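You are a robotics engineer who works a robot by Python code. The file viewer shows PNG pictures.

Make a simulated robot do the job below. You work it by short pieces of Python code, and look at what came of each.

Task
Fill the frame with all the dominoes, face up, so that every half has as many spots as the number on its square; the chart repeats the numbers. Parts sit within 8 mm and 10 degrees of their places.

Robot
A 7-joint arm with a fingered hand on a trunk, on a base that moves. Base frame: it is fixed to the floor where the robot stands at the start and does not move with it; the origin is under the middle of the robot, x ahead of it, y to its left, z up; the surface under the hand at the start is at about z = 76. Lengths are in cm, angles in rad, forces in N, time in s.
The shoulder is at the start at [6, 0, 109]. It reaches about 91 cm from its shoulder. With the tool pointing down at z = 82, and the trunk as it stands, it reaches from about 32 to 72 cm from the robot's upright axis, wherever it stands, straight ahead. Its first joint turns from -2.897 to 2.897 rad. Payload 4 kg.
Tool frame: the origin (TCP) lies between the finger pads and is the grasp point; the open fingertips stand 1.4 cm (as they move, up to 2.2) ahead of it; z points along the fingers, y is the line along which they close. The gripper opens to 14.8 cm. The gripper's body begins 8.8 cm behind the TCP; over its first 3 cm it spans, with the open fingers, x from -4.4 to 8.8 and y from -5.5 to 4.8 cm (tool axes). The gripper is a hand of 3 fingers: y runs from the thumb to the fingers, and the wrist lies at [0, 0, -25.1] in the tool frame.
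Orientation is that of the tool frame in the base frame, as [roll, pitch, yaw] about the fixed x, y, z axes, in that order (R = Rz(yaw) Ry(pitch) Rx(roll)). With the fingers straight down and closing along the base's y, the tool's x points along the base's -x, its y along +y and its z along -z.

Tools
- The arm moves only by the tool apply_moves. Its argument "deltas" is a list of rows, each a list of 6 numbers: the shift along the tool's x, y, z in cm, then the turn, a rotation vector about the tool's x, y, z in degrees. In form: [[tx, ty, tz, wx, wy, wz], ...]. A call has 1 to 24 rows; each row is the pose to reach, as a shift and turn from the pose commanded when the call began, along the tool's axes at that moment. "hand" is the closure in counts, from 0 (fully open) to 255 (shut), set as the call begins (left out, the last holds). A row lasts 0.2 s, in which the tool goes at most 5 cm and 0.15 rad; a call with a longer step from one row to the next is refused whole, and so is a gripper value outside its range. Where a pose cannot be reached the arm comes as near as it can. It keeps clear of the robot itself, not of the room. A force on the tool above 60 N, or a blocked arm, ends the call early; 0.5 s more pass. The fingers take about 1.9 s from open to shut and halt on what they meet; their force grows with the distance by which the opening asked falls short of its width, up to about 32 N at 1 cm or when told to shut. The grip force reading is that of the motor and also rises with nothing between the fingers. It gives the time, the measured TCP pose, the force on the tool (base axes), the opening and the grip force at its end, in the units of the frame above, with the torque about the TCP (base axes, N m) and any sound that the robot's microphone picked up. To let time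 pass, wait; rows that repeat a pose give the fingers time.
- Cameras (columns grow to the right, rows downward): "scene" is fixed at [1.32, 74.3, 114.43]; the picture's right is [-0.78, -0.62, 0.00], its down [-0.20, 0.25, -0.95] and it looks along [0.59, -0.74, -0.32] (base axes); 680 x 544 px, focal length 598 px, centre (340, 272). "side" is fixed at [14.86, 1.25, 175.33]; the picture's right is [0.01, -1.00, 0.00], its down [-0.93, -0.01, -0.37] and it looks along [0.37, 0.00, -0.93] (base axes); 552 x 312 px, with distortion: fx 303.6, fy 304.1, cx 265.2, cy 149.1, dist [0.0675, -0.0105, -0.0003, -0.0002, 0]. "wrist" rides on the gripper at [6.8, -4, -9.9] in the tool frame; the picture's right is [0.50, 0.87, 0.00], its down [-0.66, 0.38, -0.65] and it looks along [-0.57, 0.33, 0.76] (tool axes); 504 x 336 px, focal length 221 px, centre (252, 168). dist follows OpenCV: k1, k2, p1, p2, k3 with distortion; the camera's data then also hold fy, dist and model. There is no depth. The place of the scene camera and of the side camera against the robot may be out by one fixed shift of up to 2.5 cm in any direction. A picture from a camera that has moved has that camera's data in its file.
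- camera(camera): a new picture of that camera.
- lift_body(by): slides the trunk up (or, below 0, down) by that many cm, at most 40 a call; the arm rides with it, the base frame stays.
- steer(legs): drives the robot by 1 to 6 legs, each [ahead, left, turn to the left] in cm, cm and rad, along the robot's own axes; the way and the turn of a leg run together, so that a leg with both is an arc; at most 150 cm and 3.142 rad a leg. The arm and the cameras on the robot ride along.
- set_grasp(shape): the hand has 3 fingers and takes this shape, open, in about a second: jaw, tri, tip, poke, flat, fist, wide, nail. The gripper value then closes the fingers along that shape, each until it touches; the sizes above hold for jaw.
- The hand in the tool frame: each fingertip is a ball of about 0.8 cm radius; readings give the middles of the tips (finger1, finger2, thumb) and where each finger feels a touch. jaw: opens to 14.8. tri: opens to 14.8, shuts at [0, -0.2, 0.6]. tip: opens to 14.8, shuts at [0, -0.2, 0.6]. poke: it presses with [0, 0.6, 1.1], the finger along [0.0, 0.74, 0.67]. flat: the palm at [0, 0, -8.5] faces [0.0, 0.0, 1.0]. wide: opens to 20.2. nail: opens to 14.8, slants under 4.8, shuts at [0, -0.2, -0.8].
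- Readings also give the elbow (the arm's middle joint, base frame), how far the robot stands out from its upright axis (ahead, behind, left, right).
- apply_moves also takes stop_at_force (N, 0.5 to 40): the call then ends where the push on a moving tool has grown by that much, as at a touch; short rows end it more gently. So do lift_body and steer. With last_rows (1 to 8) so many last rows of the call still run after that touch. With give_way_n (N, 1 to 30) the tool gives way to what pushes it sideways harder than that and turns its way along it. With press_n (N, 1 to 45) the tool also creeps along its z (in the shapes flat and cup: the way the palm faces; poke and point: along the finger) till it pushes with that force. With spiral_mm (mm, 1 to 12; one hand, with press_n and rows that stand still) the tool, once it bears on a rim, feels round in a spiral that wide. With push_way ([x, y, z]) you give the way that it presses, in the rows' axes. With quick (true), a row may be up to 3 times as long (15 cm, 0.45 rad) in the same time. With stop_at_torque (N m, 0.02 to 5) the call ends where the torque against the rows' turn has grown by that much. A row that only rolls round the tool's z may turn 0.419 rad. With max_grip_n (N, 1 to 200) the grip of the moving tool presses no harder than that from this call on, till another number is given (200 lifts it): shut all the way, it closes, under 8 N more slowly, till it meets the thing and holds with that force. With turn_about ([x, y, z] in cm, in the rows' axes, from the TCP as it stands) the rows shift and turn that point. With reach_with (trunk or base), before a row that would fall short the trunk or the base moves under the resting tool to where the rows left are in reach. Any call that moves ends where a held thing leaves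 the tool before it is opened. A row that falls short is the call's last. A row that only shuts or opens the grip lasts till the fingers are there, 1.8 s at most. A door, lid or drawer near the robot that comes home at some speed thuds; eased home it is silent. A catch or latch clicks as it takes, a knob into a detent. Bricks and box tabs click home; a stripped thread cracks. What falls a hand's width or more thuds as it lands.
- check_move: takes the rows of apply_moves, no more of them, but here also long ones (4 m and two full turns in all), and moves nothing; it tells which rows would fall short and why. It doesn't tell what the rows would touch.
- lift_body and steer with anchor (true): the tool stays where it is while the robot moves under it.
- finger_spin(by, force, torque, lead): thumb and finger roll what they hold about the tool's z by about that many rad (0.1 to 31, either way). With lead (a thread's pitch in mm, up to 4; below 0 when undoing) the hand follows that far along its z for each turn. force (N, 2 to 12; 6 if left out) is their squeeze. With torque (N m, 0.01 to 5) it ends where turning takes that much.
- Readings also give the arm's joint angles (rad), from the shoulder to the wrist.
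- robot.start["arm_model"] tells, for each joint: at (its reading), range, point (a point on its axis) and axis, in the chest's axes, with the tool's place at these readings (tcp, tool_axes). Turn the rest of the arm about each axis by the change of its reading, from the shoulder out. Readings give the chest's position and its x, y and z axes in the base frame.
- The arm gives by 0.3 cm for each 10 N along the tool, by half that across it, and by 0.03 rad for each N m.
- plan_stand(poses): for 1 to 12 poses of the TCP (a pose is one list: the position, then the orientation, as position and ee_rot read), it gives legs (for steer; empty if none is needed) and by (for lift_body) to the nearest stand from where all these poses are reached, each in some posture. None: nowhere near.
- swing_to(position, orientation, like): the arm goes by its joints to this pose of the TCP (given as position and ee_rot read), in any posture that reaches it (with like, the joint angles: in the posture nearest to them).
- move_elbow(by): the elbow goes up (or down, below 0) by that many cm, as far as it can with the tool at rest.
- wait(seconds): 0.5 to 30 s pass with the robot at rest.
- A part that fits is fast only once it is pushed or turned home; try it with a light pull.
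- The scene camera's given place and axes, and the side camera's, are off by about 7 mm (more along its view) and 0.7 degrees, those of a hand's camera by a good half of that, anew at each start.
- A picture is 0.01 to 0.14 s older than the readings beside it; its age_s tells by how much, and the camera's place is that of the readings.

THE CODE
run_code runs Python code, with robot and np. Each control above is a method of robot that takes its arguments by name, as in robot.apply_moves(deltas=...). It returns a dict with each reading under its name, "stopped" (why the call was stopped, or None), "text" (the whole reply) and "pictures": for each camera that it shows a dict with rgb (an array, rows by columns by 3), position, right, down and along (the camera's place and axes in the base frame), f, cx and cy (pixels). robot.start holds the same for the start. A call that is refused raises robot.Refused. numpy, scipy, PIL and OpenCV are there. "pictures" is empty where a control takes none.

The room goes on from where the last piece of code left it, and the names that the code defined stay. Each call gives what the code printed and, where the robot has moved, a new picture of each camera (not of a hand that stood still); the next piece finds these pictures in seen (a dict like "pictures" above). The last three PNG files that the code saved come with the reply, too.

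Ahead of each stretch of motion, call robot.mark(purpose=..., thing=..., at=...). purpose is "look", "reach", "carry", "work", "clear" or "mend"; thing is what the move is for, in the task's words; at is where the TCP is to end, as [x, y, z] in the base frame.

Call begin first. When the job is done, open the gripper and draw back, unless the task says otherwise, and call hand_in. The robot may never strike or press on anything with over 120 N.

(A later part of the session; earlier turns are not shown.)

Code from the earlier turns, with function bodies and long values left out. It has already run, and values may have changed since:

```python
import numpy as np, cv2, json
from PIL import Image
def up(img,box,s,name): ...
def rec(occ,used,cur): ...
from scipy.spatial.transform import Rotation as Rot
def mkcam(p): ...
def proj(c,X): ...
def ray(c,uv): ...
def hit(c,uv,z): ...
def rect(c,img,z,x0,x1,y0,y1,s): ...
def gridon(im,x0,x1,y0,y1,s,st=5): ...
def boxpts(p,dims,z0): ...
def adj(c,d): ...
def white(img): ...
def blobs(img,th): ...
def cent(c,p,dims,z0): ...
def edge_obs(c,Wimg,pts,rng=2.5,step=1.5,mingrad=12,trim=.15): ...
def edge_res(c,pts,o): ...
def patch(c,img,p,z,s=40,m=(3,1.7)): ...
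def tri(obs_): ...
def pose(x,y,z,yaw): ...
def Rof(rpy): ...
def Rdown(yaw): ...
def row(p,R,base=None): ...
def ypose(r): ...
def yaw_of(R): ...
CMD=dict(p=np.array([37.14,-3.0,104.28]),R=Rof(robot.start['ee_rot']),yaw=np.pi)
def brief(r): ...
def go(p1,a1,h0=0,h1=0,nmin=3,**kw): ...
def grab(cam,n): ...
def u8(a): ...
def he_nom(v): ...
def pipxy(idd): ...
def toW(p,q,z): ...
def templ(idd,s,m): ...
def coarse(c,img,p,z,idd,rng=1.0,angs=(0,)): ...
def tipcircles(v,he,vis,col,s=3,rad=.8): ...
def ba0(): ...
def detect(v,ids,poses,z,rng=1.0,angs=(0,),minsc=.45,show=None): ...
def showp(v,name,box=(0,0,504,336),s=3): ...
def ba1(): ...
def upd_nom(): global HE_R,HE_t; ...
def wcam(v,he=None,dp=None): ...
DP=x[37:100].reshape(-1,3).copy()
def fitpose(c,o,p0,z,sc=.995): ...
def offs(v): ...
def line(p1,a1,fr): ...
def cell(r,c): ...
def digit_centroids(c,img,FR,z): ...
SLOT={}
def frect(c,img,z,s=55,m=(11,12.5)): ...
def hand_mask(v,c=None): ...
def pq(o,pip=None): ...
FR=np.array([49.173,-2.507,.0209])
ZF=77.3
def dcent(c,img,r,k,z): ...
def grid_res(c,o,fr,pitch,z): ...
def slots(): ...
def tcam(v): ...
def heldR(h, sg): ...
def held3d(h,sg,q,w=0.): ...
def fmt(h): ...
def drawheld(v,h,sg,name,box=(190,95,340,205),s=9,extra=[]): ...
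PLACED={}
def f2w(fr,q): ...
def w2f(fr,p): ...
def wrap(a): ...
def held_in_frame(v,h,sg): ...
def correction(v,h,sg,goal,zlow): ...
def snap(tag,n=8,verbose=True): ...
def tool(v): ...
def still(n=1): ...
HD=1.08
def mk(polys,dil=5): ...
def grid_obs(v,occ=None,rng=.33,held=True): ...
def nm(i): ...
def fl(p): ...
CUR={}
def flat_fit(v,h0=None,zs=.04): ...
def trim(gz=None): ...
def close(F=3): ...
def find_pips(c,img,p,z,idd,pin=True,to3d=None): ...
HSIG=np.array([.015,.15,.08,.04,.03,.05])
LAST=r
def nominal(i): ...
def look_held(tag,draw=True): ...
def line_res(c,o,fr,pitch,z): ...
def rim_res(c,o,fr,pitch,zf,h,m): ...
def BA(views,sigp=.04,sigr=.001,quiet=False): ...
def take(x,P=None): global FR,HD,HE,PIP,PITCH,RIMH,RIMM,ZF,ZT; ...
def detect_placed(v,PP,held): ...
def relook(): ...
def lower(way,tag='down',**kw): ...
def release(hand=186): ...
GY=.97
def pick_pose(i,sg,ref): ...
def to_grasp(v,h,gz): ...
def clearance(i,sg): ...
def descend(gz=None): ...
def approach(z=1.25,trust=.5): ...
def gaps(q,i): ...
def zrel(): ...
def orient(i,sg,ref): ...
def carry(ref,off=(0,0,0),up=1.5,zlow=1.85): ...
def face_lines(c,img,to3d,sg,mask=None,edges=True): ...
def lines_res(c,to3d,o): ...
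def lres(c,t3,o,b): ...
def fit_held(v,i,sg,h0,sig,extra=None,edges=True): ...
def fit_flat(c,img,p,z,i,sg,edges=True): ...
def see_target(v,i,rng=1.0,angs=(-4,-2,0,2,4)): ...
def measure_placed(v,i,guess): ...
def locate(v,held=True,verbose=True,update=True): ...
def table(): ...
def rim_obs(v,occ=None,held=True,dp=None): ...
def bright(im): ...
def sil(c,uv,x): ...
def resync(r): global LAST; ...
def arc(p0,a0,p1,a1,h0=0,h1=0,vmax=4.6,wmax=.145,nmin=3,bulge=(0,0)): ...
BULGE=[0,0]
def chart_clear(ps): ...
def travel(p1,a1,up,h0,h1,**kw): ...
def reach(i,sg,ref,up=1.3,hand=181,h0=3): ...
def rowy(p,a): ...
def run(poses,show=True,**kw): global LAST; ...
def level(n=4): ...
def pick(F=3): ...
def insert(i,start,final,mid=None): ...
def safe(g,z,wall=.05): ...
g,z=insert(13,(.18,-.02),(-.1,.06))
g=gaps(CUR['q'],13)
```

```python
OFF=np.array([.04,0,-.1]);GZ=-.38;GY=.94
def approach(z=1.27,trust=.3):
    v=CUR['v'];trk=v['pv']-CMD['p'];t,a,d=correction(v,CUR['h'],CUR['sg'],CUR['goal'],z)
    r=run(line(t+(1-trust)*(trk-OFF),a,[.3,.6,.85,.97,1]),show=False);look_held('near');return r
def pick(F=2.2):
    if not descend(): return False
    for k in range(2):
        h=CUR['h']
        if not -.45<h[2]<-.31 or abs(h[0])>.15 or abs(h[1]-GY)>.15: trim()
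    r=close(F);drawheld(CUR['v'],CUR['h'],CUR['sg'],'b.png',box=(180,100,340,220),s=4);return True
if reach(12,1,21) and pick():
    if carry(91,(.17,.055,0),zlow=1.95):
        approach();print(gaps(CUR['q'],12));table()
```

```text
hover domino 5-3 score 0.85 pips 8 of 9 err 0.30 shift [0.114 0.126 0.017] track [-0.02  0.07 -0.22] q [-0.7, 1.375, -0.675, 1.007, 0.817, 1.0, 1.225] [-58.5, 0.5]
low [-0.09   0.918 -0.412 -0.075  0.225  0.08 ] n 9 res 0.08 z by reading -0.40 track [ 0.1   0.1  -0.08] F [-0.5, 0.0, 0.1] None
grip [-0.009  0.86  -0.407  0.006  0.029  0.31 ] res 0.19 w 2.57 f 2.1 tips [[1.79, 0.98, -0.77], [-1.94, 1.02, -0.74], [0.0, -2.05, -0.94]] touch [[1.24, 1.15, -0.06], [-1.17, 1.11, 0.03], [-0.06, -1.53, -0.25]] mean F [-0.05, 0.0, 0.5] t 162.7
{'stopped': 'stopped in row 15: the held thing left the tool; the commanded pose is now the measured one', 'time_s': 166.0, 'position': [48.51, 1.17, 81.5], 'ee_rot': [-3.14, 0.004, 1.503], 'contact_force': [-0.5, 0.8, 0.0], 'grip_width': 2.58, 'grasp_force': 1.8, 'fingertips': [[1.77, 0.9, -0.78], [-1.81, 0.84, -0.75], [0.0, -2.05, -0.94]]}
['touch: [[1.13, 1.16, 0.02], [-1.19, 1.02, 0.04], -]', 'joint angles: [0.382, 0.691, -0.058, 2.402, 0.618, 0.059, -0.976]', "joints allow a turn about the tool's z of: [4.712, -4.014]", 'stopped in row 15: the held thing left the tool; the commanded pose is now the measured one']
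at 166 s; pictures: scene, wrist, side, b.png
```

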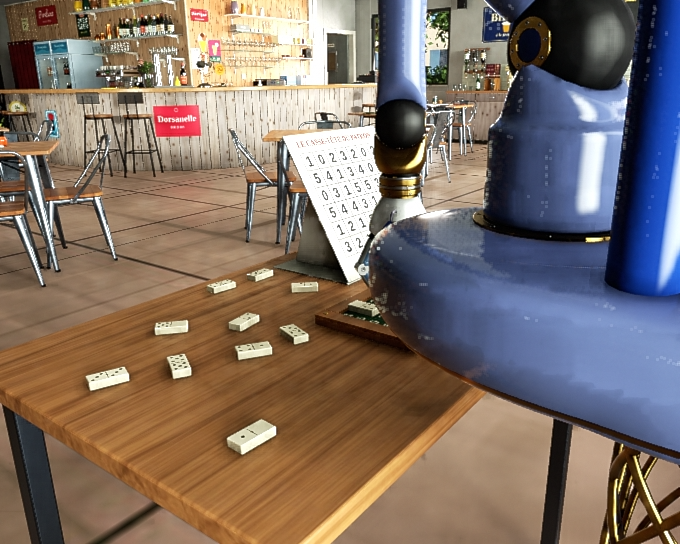

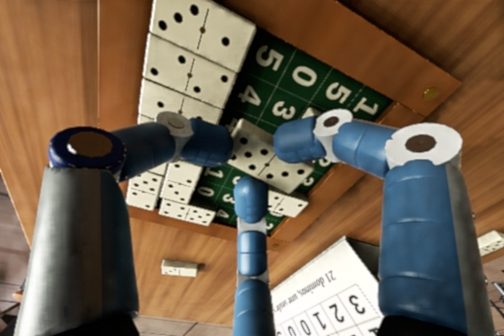

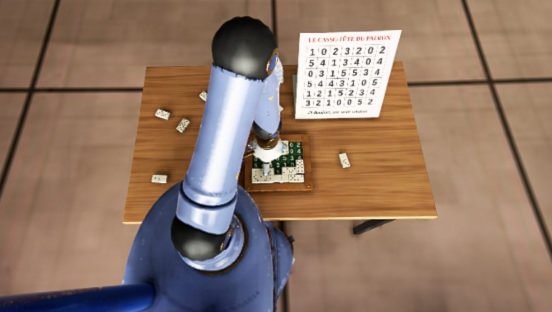

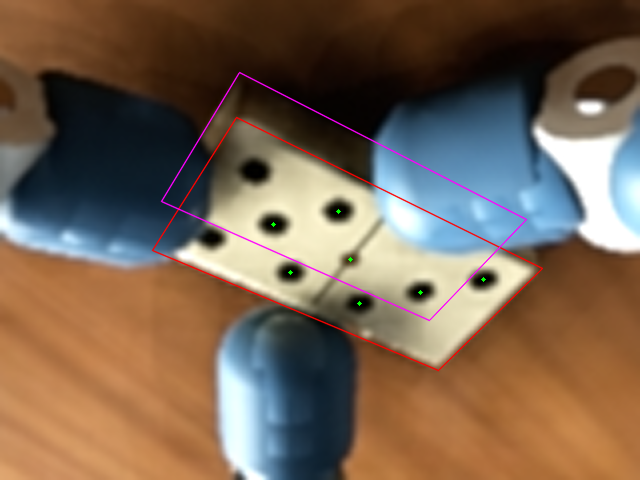

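```python
def still_held():
    v=snap('mid%d'%CUR['i']);h,sd,res=fit_held(v,CUR['i'],CUR['sg'],CUR['h'],HSIG);print('after stop',fmt(h),len(v['heldo']))
    t=LAST.get('touch') or [None]*3
    ok=np.abs(h[3:5]).max()<.15 and h[2]<-.2 and t[0] is not None and t[1] is not None and len(v['heldo'])>=1
    if ok: CUR['h']=h
    return ok
def carry(ref,off=(0,0,0),up=1.5,zlow=1.95):
    orient(CUR['i'],CUR['sg'],ref);i,sg=CUR['i'],CUR['sg'];goal=nominal(i)+off;CUR['goal']=goal;b=list(BULGE)
    for k in range(2):
        h=CUR['h'];a=FR[2]+goal[2]+(0 if sg>0 else np.pi)+np.pi/2+h[5];a=np.radians(ref)+wrap(a-np.radians(ref))
        t=np.r_[f2w(FR,goal)[:2]-(Rdown(a)@h[:3])[:2],ZF+zlow+HD+h[2]]
        robot.mark(purpose='carry',thing=nm(i),at=fl(t-[0,0,zlow-.5]))
        d=np.linalg.norm(t[:2]-CMD['p'][:2]);low=CMD['p'][2]<78
        r=travel(t-OFF,a,up if low else 0,4 if CMD['p'][2]<80 else min(1.5,d/10),min(3.5,d/3))
        if not r['stopped']: look_held('over');return True
        if 'held thing' not in r['stopped'] or not still_held() or b!=[0,0]: return False
    return False
if still_held() and carry(91,(.17,.055,0),up=0):
    print(LAST['joint angles']);approach();print(gaps(CUR['q'],12),LAST['joint angles']);table()
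```

```text
after stop [-0.011  0.839 -0.407 -5.125  0.215  0.437] 8
settle 8 [[-0.01, -0.02, -0.01], [0.0, -0.01, -0.01], [0.0, 0.0, -0.01], [0.0, 0.0, 0.0]]
  grid 17 rim 7 pips S5 Q4 R3 B1 E7 U7 O8  dp [ 0.079 -0.035 -0.016  0.001  0.002  0.001] res 0.26 moved {}
over held [-0.014  0.836 -0.397 -6.239  0.306  0.291] n 8 res 0.23 | err [ 0.009 -0.057  0.262] bottom 1.51..2.04 | track [-0.03 -0.07 -0.27] touch [[1.2, 1.13, -0.03], [-1.17, 1.15, 0.0], None] f 2.4
[0.6, 0.749, 0.002, 2.393, 0.485, 0.007, -1.119]
settle 8 [[0.0, -0.01, 0.0], [0.0, 0.0, 0.0], [0.0, 0.0, 0.0], [0.0, 0.0, 0.0]]
  grid 17 rim 7 pips S5 Q4 R3 E7 U7 O9  dp [ 0.021  0.039 -0.063  0.001  0.002  0.001] res 0.27 moved {}
near held [-0.011  0.835 -0.4   -6.423  0.276  0.295] n 8 res 0.19 | err [ 0.031 -0.003  0.252] bottom 1.16..1.70 | track [ 0.05 -0.03 -0.26] touch [[1.27, 1.1, -0.02], [-1.21, 1.12, -0.03], None] f 2.2
{'-x': (0.209, 'T'), '+y': (0.205, 'R'), '-y': (0.145, 'S')} [0.602, 0.759, 0.007, 2.391, 0.485, -0.003, -1.115]
B(0.04,-0.22,-0.5) E(0.02,-0.12,0.4) O(0.40,0.09,0.4) P(0.03,0.04,-0.1) Q(-0.03,0.11,0.1) R(-0.01,0.16,0.9) S(0.13,0.02,-0.1) T(0.12,0.23,1.3) U(0.04,0.30,-1.0)
at 176 s; pictures: scene, wrist, side, a.png
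```

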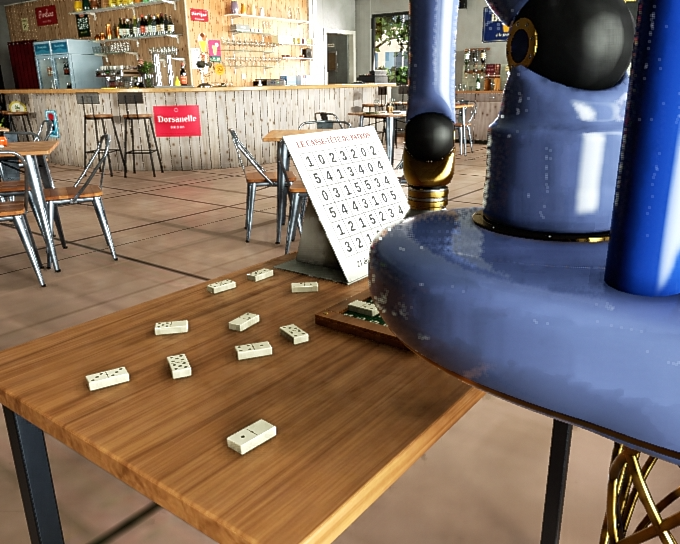

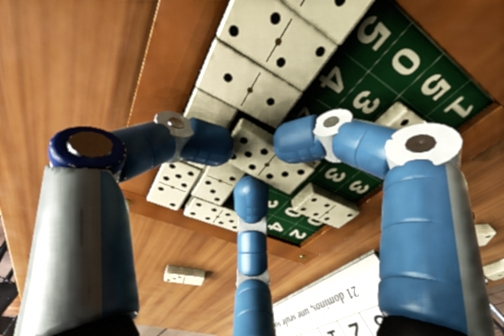

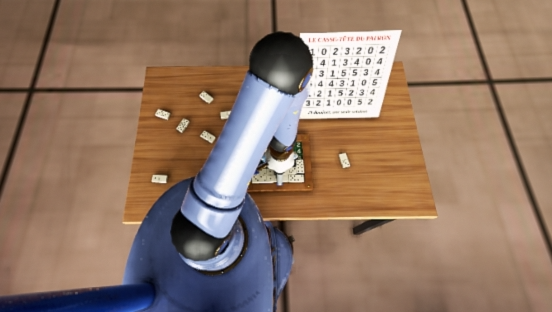

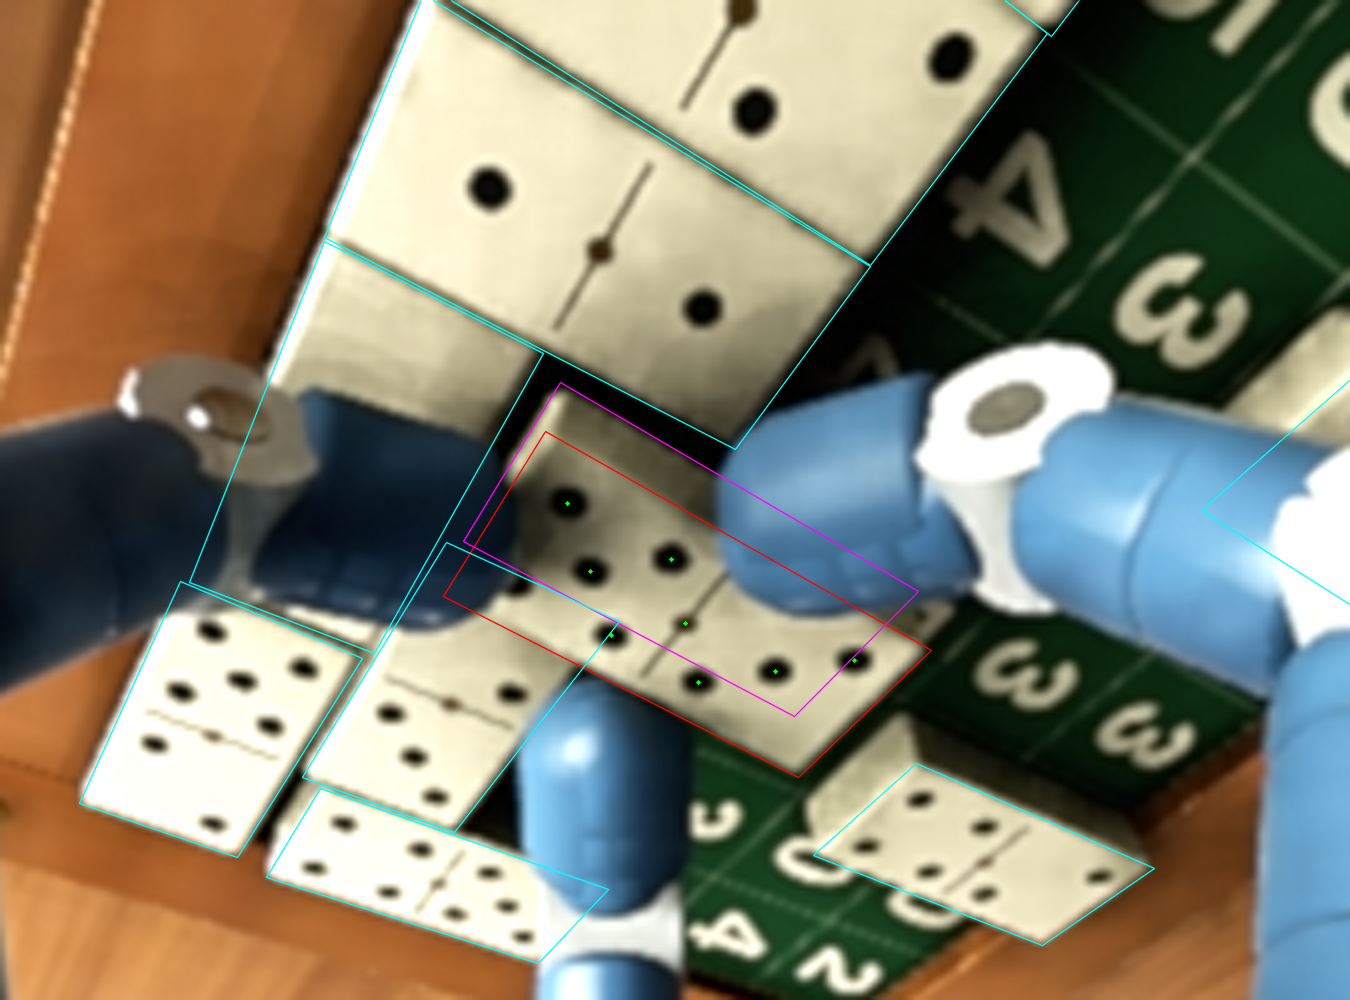

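```python
g,z=insert(12,(.17,.07),(-.1,.07))
if safe(g,z) and g['+y'][0]>.03 and g['-y'][0]>.03: release();print(gaps(PLACED[12],12))
table()
```

```text
settle 9 [[-0.01, 0.01, 0.03], [0.0, 0.0, 0.0], [0.0, 0.0, 0.0], [0.0, 0.0, 0.0]]
  grid 20 rim 6 pips S4 Q5 R3 E7 U8 O7  dp [-0.044 -0.047 -0.091  0.001  0.001  0.   ] res 0.24 moved {}
down held [-0.01   0.832 -0.401 -6.833  0.131  0.313] n 8 res 0.23 | err [ 0.006  0.07  -0.283] bottom 0.35..0.93 | track [ 0.05  0.05 -0.16] touch [[1.16, 1.11, -0.06], [-1.16, 1.18, 0.0], None] f 1.8
zrel 0.27 {'-x': (-0.095, 'T'), '+y': (0.096, 'R'), '-y': (0.247, 'S')} F [-0.3, 1.0, -0.3]
  grid 24 rim 5 pips S5 Q5 R3 E7 U8 O8  dp [-0.051 -0.042 -0.081  0.001  0.001 -0.   ] res 0.3 moved {}
released M domino 5-3 off nominal [-0.125  0.09   1.387] n 8 res 0.14 | free fit: dz 0.01 tilt [-0.4 -0.6] | w 3.87 touch None t 182.0 []
{'-x': (-0.096, 'T'), '+y': (0.192, 'R'), '-y': (0.134, 'S')}
B(0.04,-0.22,-0.5) E(0.02,-0.12,0.3) M(-0.12,0.09,1.4) O(0.40,0.09,0.5) P(0.03,0.04,-0.1) Q(-0.02,0.12,-0.0) R(-0.00,0.17,0.8) S(0.13,0.02,-0.2) T(0.12,0.23,1.3) U(0.04,0.30,-1.1)
at 182 s; pictures: scene, wrist, side, a.png, b.png
```

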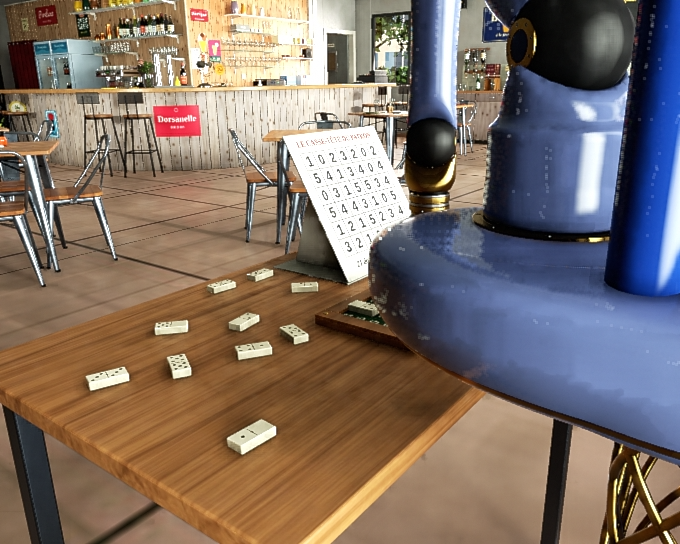

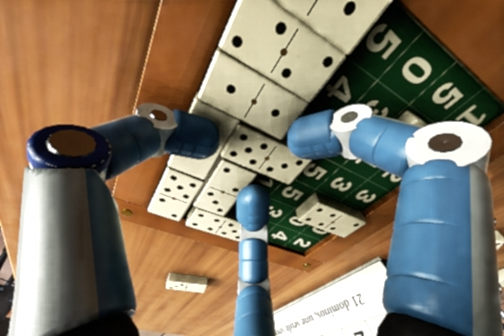

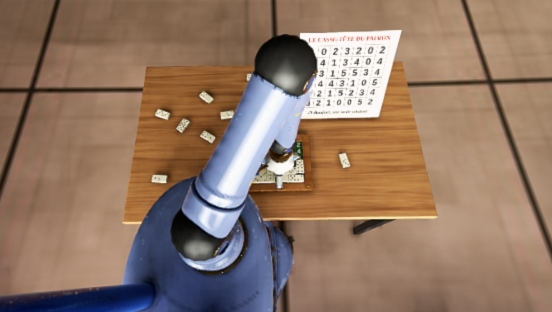

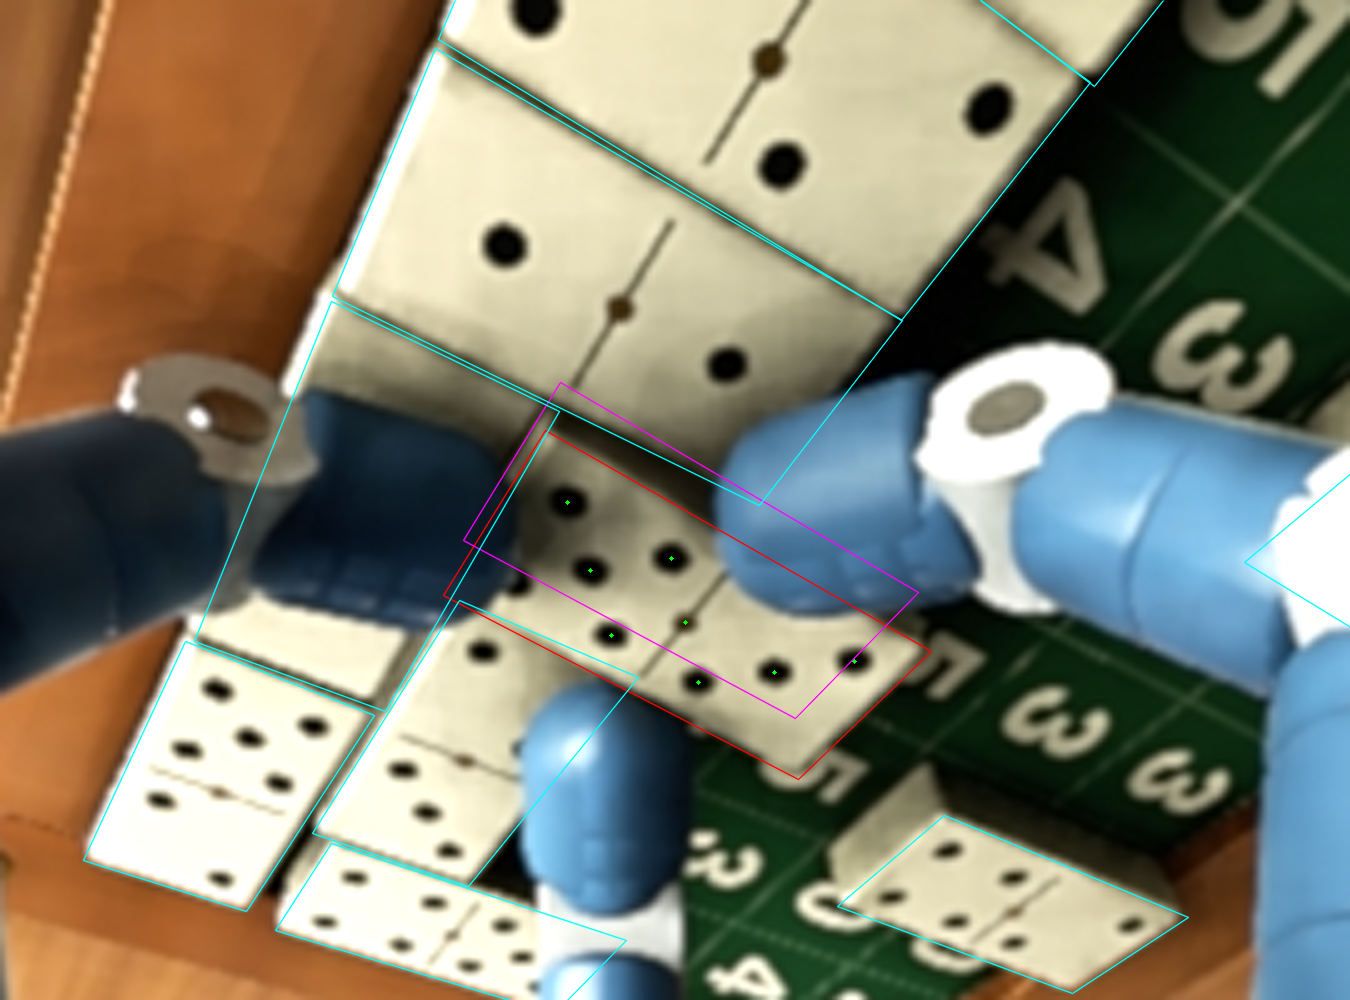

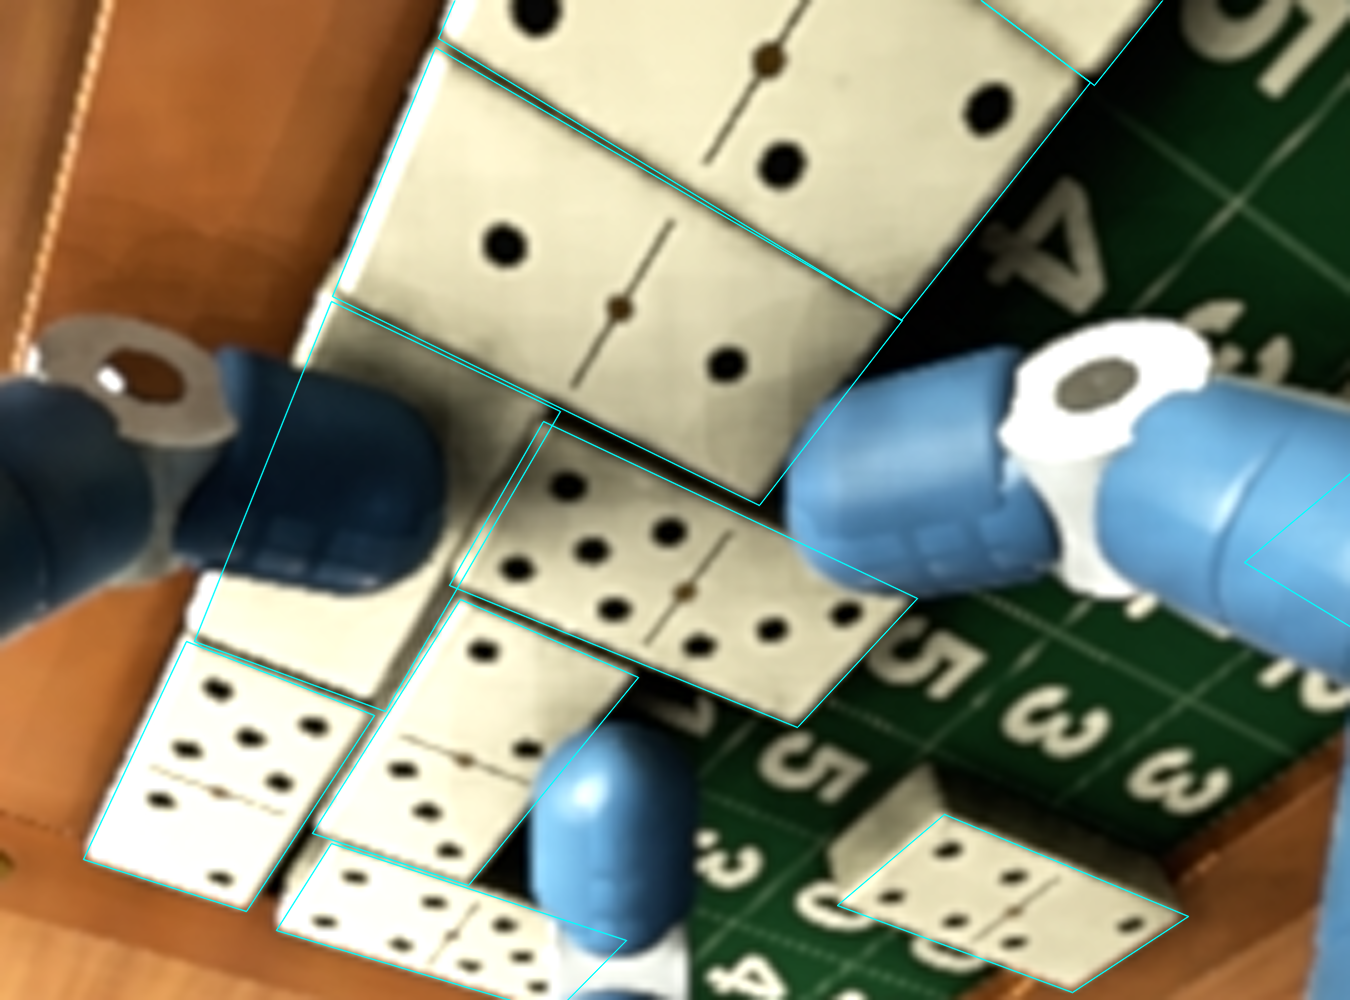

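```python
import inspect
r=robot.camera(camera='side');im=r['pictures']['side']['rgb'];Image.fromarray(cv2.resize(im,None,fx=3,fy=3,interpolation=cv2.INTER_CUBIC)).save('a.png')
r=robot.camera(camera='wrist');im=r['pictures']['wrist']['rgb'];Image.fromarray(cv2.resize(im,None,fx=2.5,fy=2.5,interpolation=cv2.INTER_CUBIC)).save('b.png')
table();print(CMD,BULGE)
for i in range(21):
    if i not in PLACED: print(i,nm(i),SLOT[i]['name'],np.round(DP[i],2),clearance(i,1),clearance(i,-1))
```

```text
B(0.04,-0.22,-0.5) E(0.02,-0.12,0.3) M(-0.12,0.09,1.4) O(0.40,0.09,0.5) P(0.03,0.04,-0.1) Q(-0.02,0.12,-0.0) R(-0.00,0.17,0.8) S(0.13,0.02,-0.2) T(0.12,0.23,1.3) U(0.04,0.30,-1.1)
{'p': array([45.54100796, -2.42931568, 78.71787687]), 'R': array([[-0.02640599,  0.9996513 ,  0.        ],
       [ 0.9996513 ,  0.02640599,  0.        ],
       [ 0.        ,  0.        , -1.        ]]), 'yaw': np.float64(1.5972053830043544)} [0, 0]
0 domino 0-1 N [43.17 37.07  1.52] (9, None) (9, None)
5 domino 1-4 K [58.62 22.17  1.02] (np.float64(-0.4), 6) (np.float64(1.7), 7)
6 domino 4-3 J [57.93 14.61 -0.34] (np.float64(-0.4), 'frame') (np.float64(-0.8), 5)
7 domino 5-5 L [63.   31.43 -0.5 ] (np.float64(1.0), 10) (np.float64(1.0), 10)
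9 domino 0-2 F [67.42 15.78 -1.4 ] (np.float64(1.9), 6) (np.float64(1.6), 6)
10 domino 3-3 D [67.45 39.14  1.22] (np.float64(0.4), 7) (np.float64(4.5), 7)
11 domino 0-5 I [74.75 24.02  0.85] (np.float64(1.5), 9) (np.float64(5.5), 7)
15 domino 4-4 H [83.57  6.52  1.46] (np.float64(-0.6), 16) (np.float64(4.9), 16)
16 domino 1-5 A [82.72 -2.61  1.58] (np.float64(3.7), 18) (np.float64(-0.5), 15)
18 domino 1-2 C [70.83 -2.17  0.78] (np.float64(5.2), 16) (np.float64(5.6), 16)
20 domino 3-0 G [ 49.94 -25.33   0.24] (np.float64(5.8), 'frame') (np.float64(6.5), 'frame')
at 182 s; pictures: a.png, b.png
```

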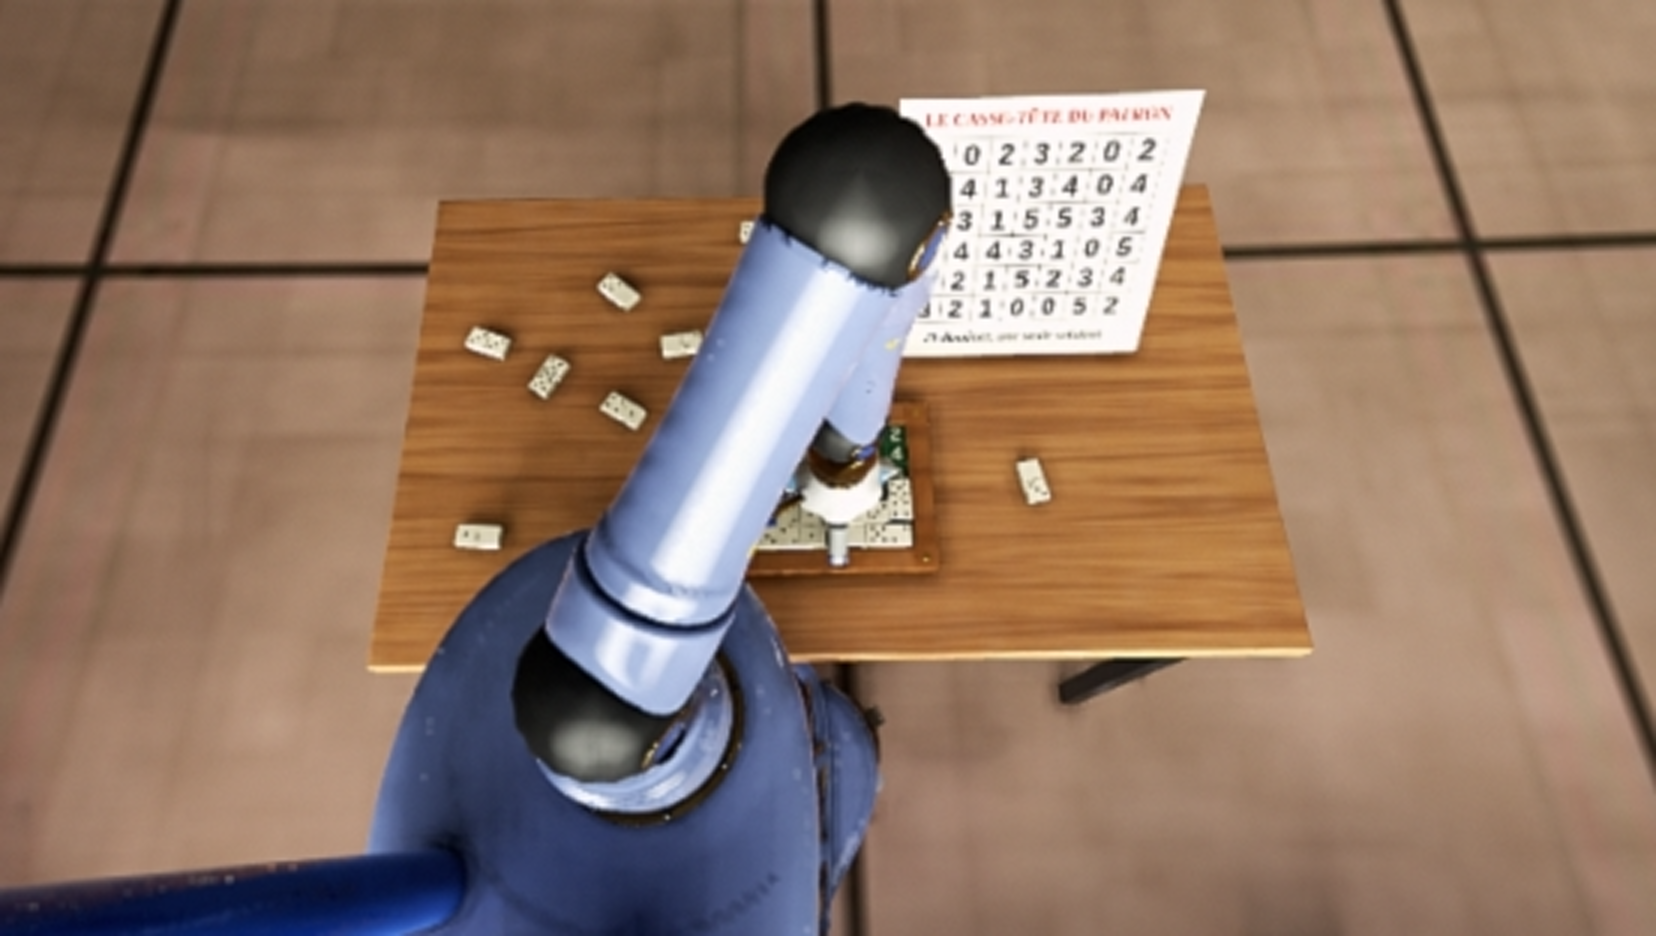

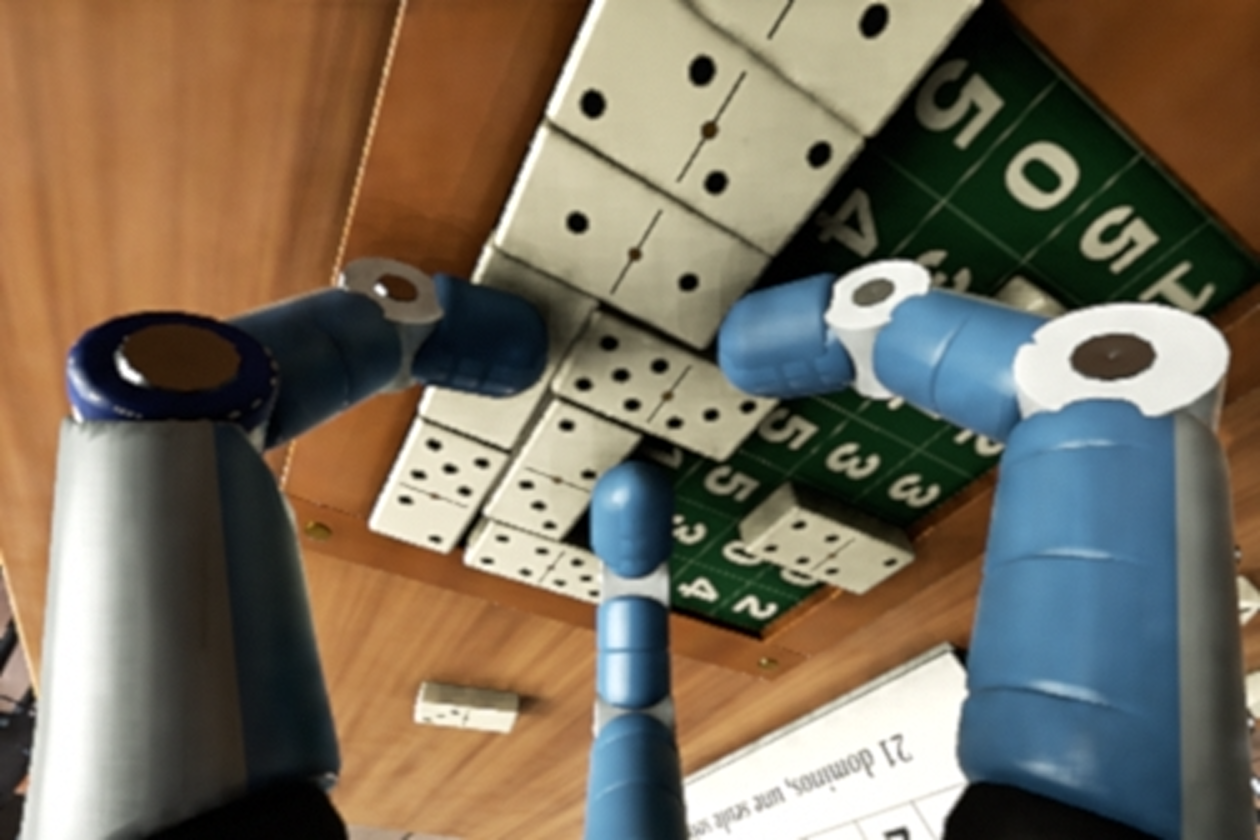

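```python
BULGE[:]=[6,0]
if reach(0,-1,-3) and pick():
    print('picked',fmt(CUR['h']),LAST['touch'],LAST['grasp_force'])
```

```text
hover domino 0-1 score 0.75 pips 2 of 2 err 0.20 shift [0.137 0.075 0.001] track [0.09 0.14 0.02] q [-1.162, 0.846, -0.337, 2.274, 1.396, 0.26, 1.171] [-58.5, 0.5]
low [-0.084  1.01  -0.377 -0.403  0.2   -0.136] n 2 res 0.10 z by reading -0.37 track [ 0.05  0.04 -0.  ] F [0.2, -0.2, -0.6] None
grip [-0.018  1.026 -0.372 -0.346  0.157  0.162] res 0.30 w 2.39 f 2.1 tips [[1.79, 0.89, -0.76], [-1.89, 0.84, -0.84], [-0.02, -1.87, -0.76]] touch [[1.2, 1.23, 0.0], [-1.16, 1.08, -0.09], None] mean F [-0.02, 0.04, 0.67] t 188.2
picked [-0.018  1.026 -0.372 -0.346  0.157  0.162] [[1.2, 1.23, 0.0], [-1.16, 1.08, -0.09], None] 2.1
at 190 s; pictures: scene, wrist, side, b.png
```

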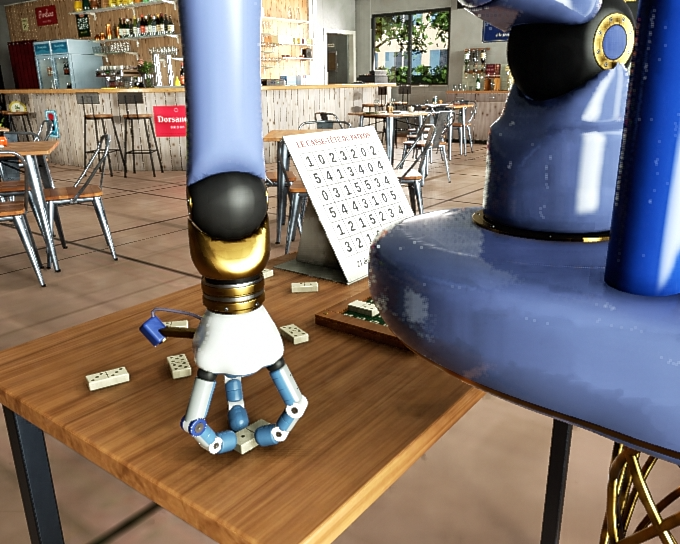

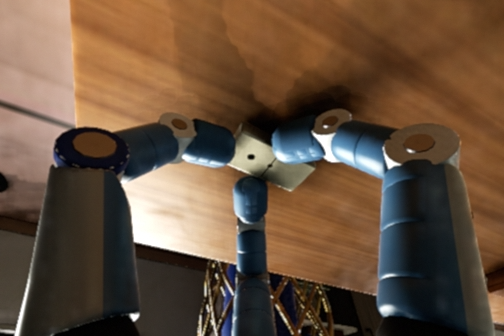

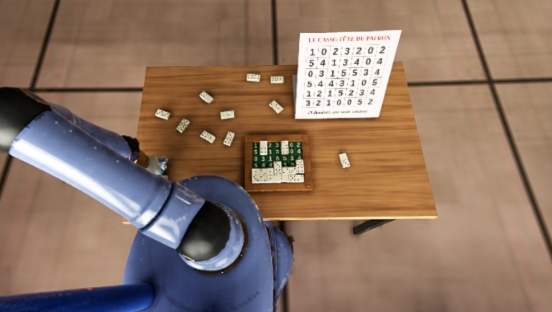

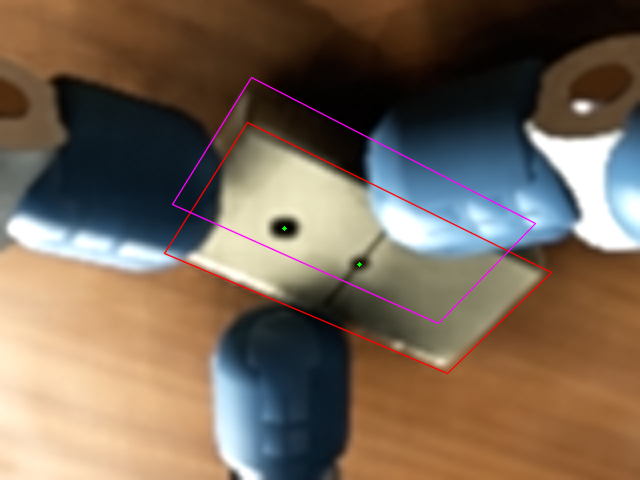

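```python
BULGE[:]=[5,0]
if carry(1,(.25,.11,0)):
    approach();print(gaps(CUR['q'],0));table()
```

```text
{'stopped': 'stopped in row 2: the held thing left the tool; the commanded pose is now the measured one', 'time_s': 190.8, 'position': [43.29, 38.19, 76.93], 'ee_rot': [-3.134, 0.005, -0.051], 'contact_force': [0.1, -0.4, 0.4], 'grip_width': 2.38, 'grasp_force': 2.5, 'fingertips': [[1.79, 0.89, -0.76], [-1.96, 0.85, -0.7], [-0.02, -1.87, -0.76]]}
['touch: [[1.09, 0.99, 0.0], [-1.27, 0.97, 0.03], -]', 'joint angles: [-1.103, 0.887, -0.274, 2.253, 1.496, 0.218, 1.058]', "joints allow a turn about the tool's z of: [1.92, -6.283]", 'stopped in row 2: the held thing left the tool; the commanded pose is now the measured one']
settle 8 [[0.0, -0.01, 0.0], [0.01, 0.0, 0.0], [0.0, 0.0, 0.0], [0.0, 0.0, 0.0]]
after stop [-0.021  0.998 -0.398  0.603  0.355  0.682] 2
at 192 s; pictures: scene, wrist, side
```

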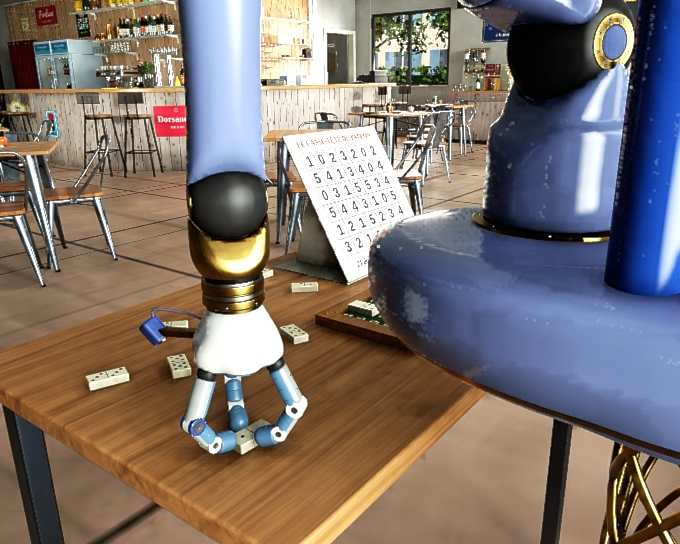

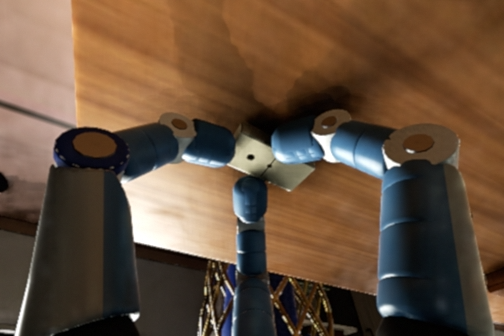

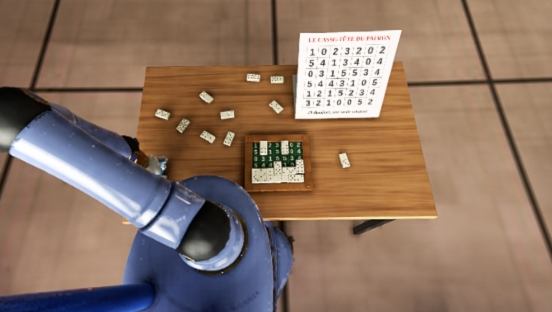

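```python
BULGE[:]=[5,0]
if carry(1,(.25,.11,0)):
    approach();print(gaps(CUR['q'],0));table()
```

```text
settle 9 [[-0.02, -0.03, -0.01], [0.0, -0.01, -0.01], [0.0, 0.0, 0.0], [0.0, 0.0, 0.0]]
  grid 23 rim 7 pips P3 Q1 T1 E6 U1 M1  dp [-0.007  0.038 -0.099 -0.003 -0.     0.001] res 0.24 moved {'T': [0.19, 0.06, 0.0]}
over held [-0.02   0.992 -0.386  0.695 -1.205  1.029] n 2 res 0.06 | err [ 0.09   0.059 -0.22 ] bottom 1.86..1.94 | track [ 0.14  0.05 -0.14] touch [[1.21, 1.04, 0.01], [-1.22, 0.99, 0.07], None] f 2.2
settle 8 [[-0.01, 0.0, -0.01], [-0.01, 0.0, 0.0], [-0.01, 0.0, 0.0], [0.0, 0.0, 0.0]]
  grid 22 rim 7 pips S1 P3 Q1 T1 E6 U2 O4  dp [ 0.004  0.036 -0.015 -0.    -0.     0.002] res 0.26 moved {'T': [0.3, 0.01, -0.0]}
near held [-0.02   0.99  -0.391  0.831 -2.138  1.251] n 2 res 0.04 | err [ 0.023 -0.092 -0.449] bottom 1.36..1.48 | track [ 0.11 -0.08 -0.01] touch [[1.21, 1.01, 0.02], [-1.2, 0.99, -0.03], None] f 2.4
{'-x': (0.212, 'S'), '+y': (0.198, 'M'), '-y': (0.023, 'O')}
B(0.04,-0.22,-0.5) E(0.03,-0.12,0.3) M(-0.12,0.09,1.4) O(0.40,0.09,0.4) P(0.02,0.03,0.0) Q(-0.02,0.12,-0.0) R(-0.00,0.17,0.8) S(0.13,0.02,-0.2) T(0.61,0.28,1.3) U(0.04,0.31,-1.0)
at 202 s; pictures: scene, wrist, side, a.png
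```

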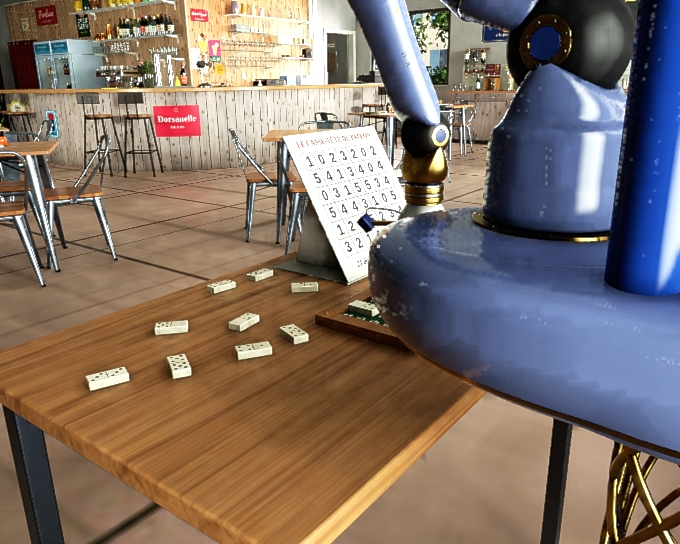

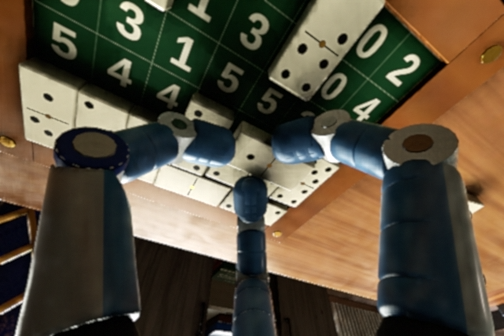

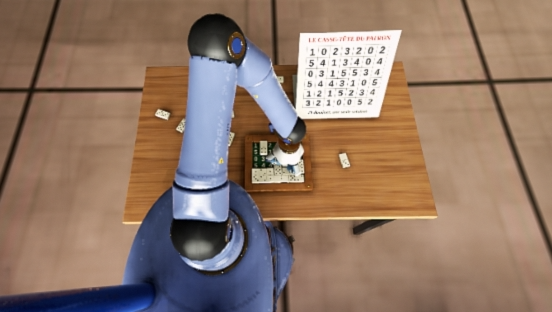

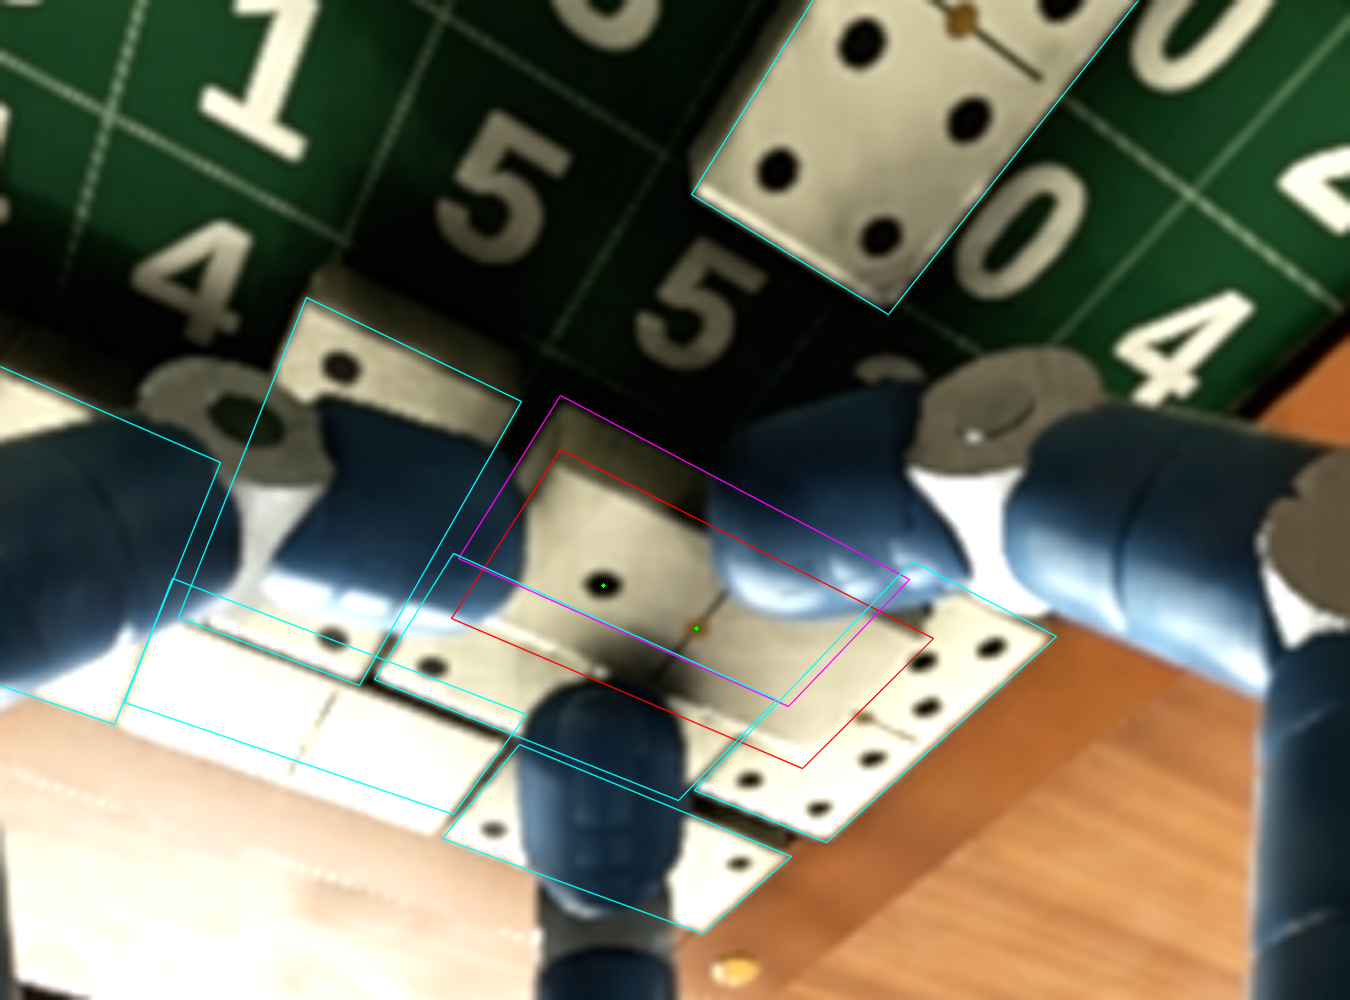

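```python
iT=[i for i in PLACED if SLOT[i]['name']=='T'][0]
PLACED[iT]=nominal(iT)+[0,.23,np.radians(.5)]
_dp0=detect_placed
def detect_placed(v,PP,held=True):
    pp=_dp0(v,PP,held);pp.pop(200+iT,None);return pp
g,z=insert(0,(.25,.11),(-.12,.11));table()
```

```text
settle 8 [[-0.01, -0.01, 0.0], [0.0, -0.01, 0.0], [0.0, -0.01, 0.0], [0.0, 0.0, 0.0]]
  grid 20 rim 2 pips S1 P4 Q1 E5 U2 O7 M1  dp [ 0.039 -0.012 -0.08  -0.001 -0.003  0.002] res 0.27 moved {'S': [-0.13, 0.02, 2.9]}
down held [-0.024  0.987 -0.39   0.421 -1.648  1.664] n 2 res 0.16 | err [ 0.038 -0.1   -0.382] bottom 0.34..0.42 | track [ 0.15 -0.18 -0.16] touch [[1.19, 0.97, 0.06], [-1.26, 0.98, -0.08], None] f 1.7
zrel 0.47 {'-x': (-0.132, 'S'), '+y': (0.199, 'M'), '-y': (0.031, 'O')} F [0.0, 0.3, 1.8]
B(0.04,-0.22,-0.5) E(0.03,-0.12,0.4) M(-0.12,0.09,1.4) O(0.40,0.08,0.5) P(0.02,0.03,0.0) Q(-0.02,0.12,-0.0) R(-0.00,0.17,0.8) S(0.01,0.04,2.7) T(0.00,0.23,0.5) U(0.03,0.31,-0.9)
at 207 s; pictures: scene, wrist, side, a.png
```

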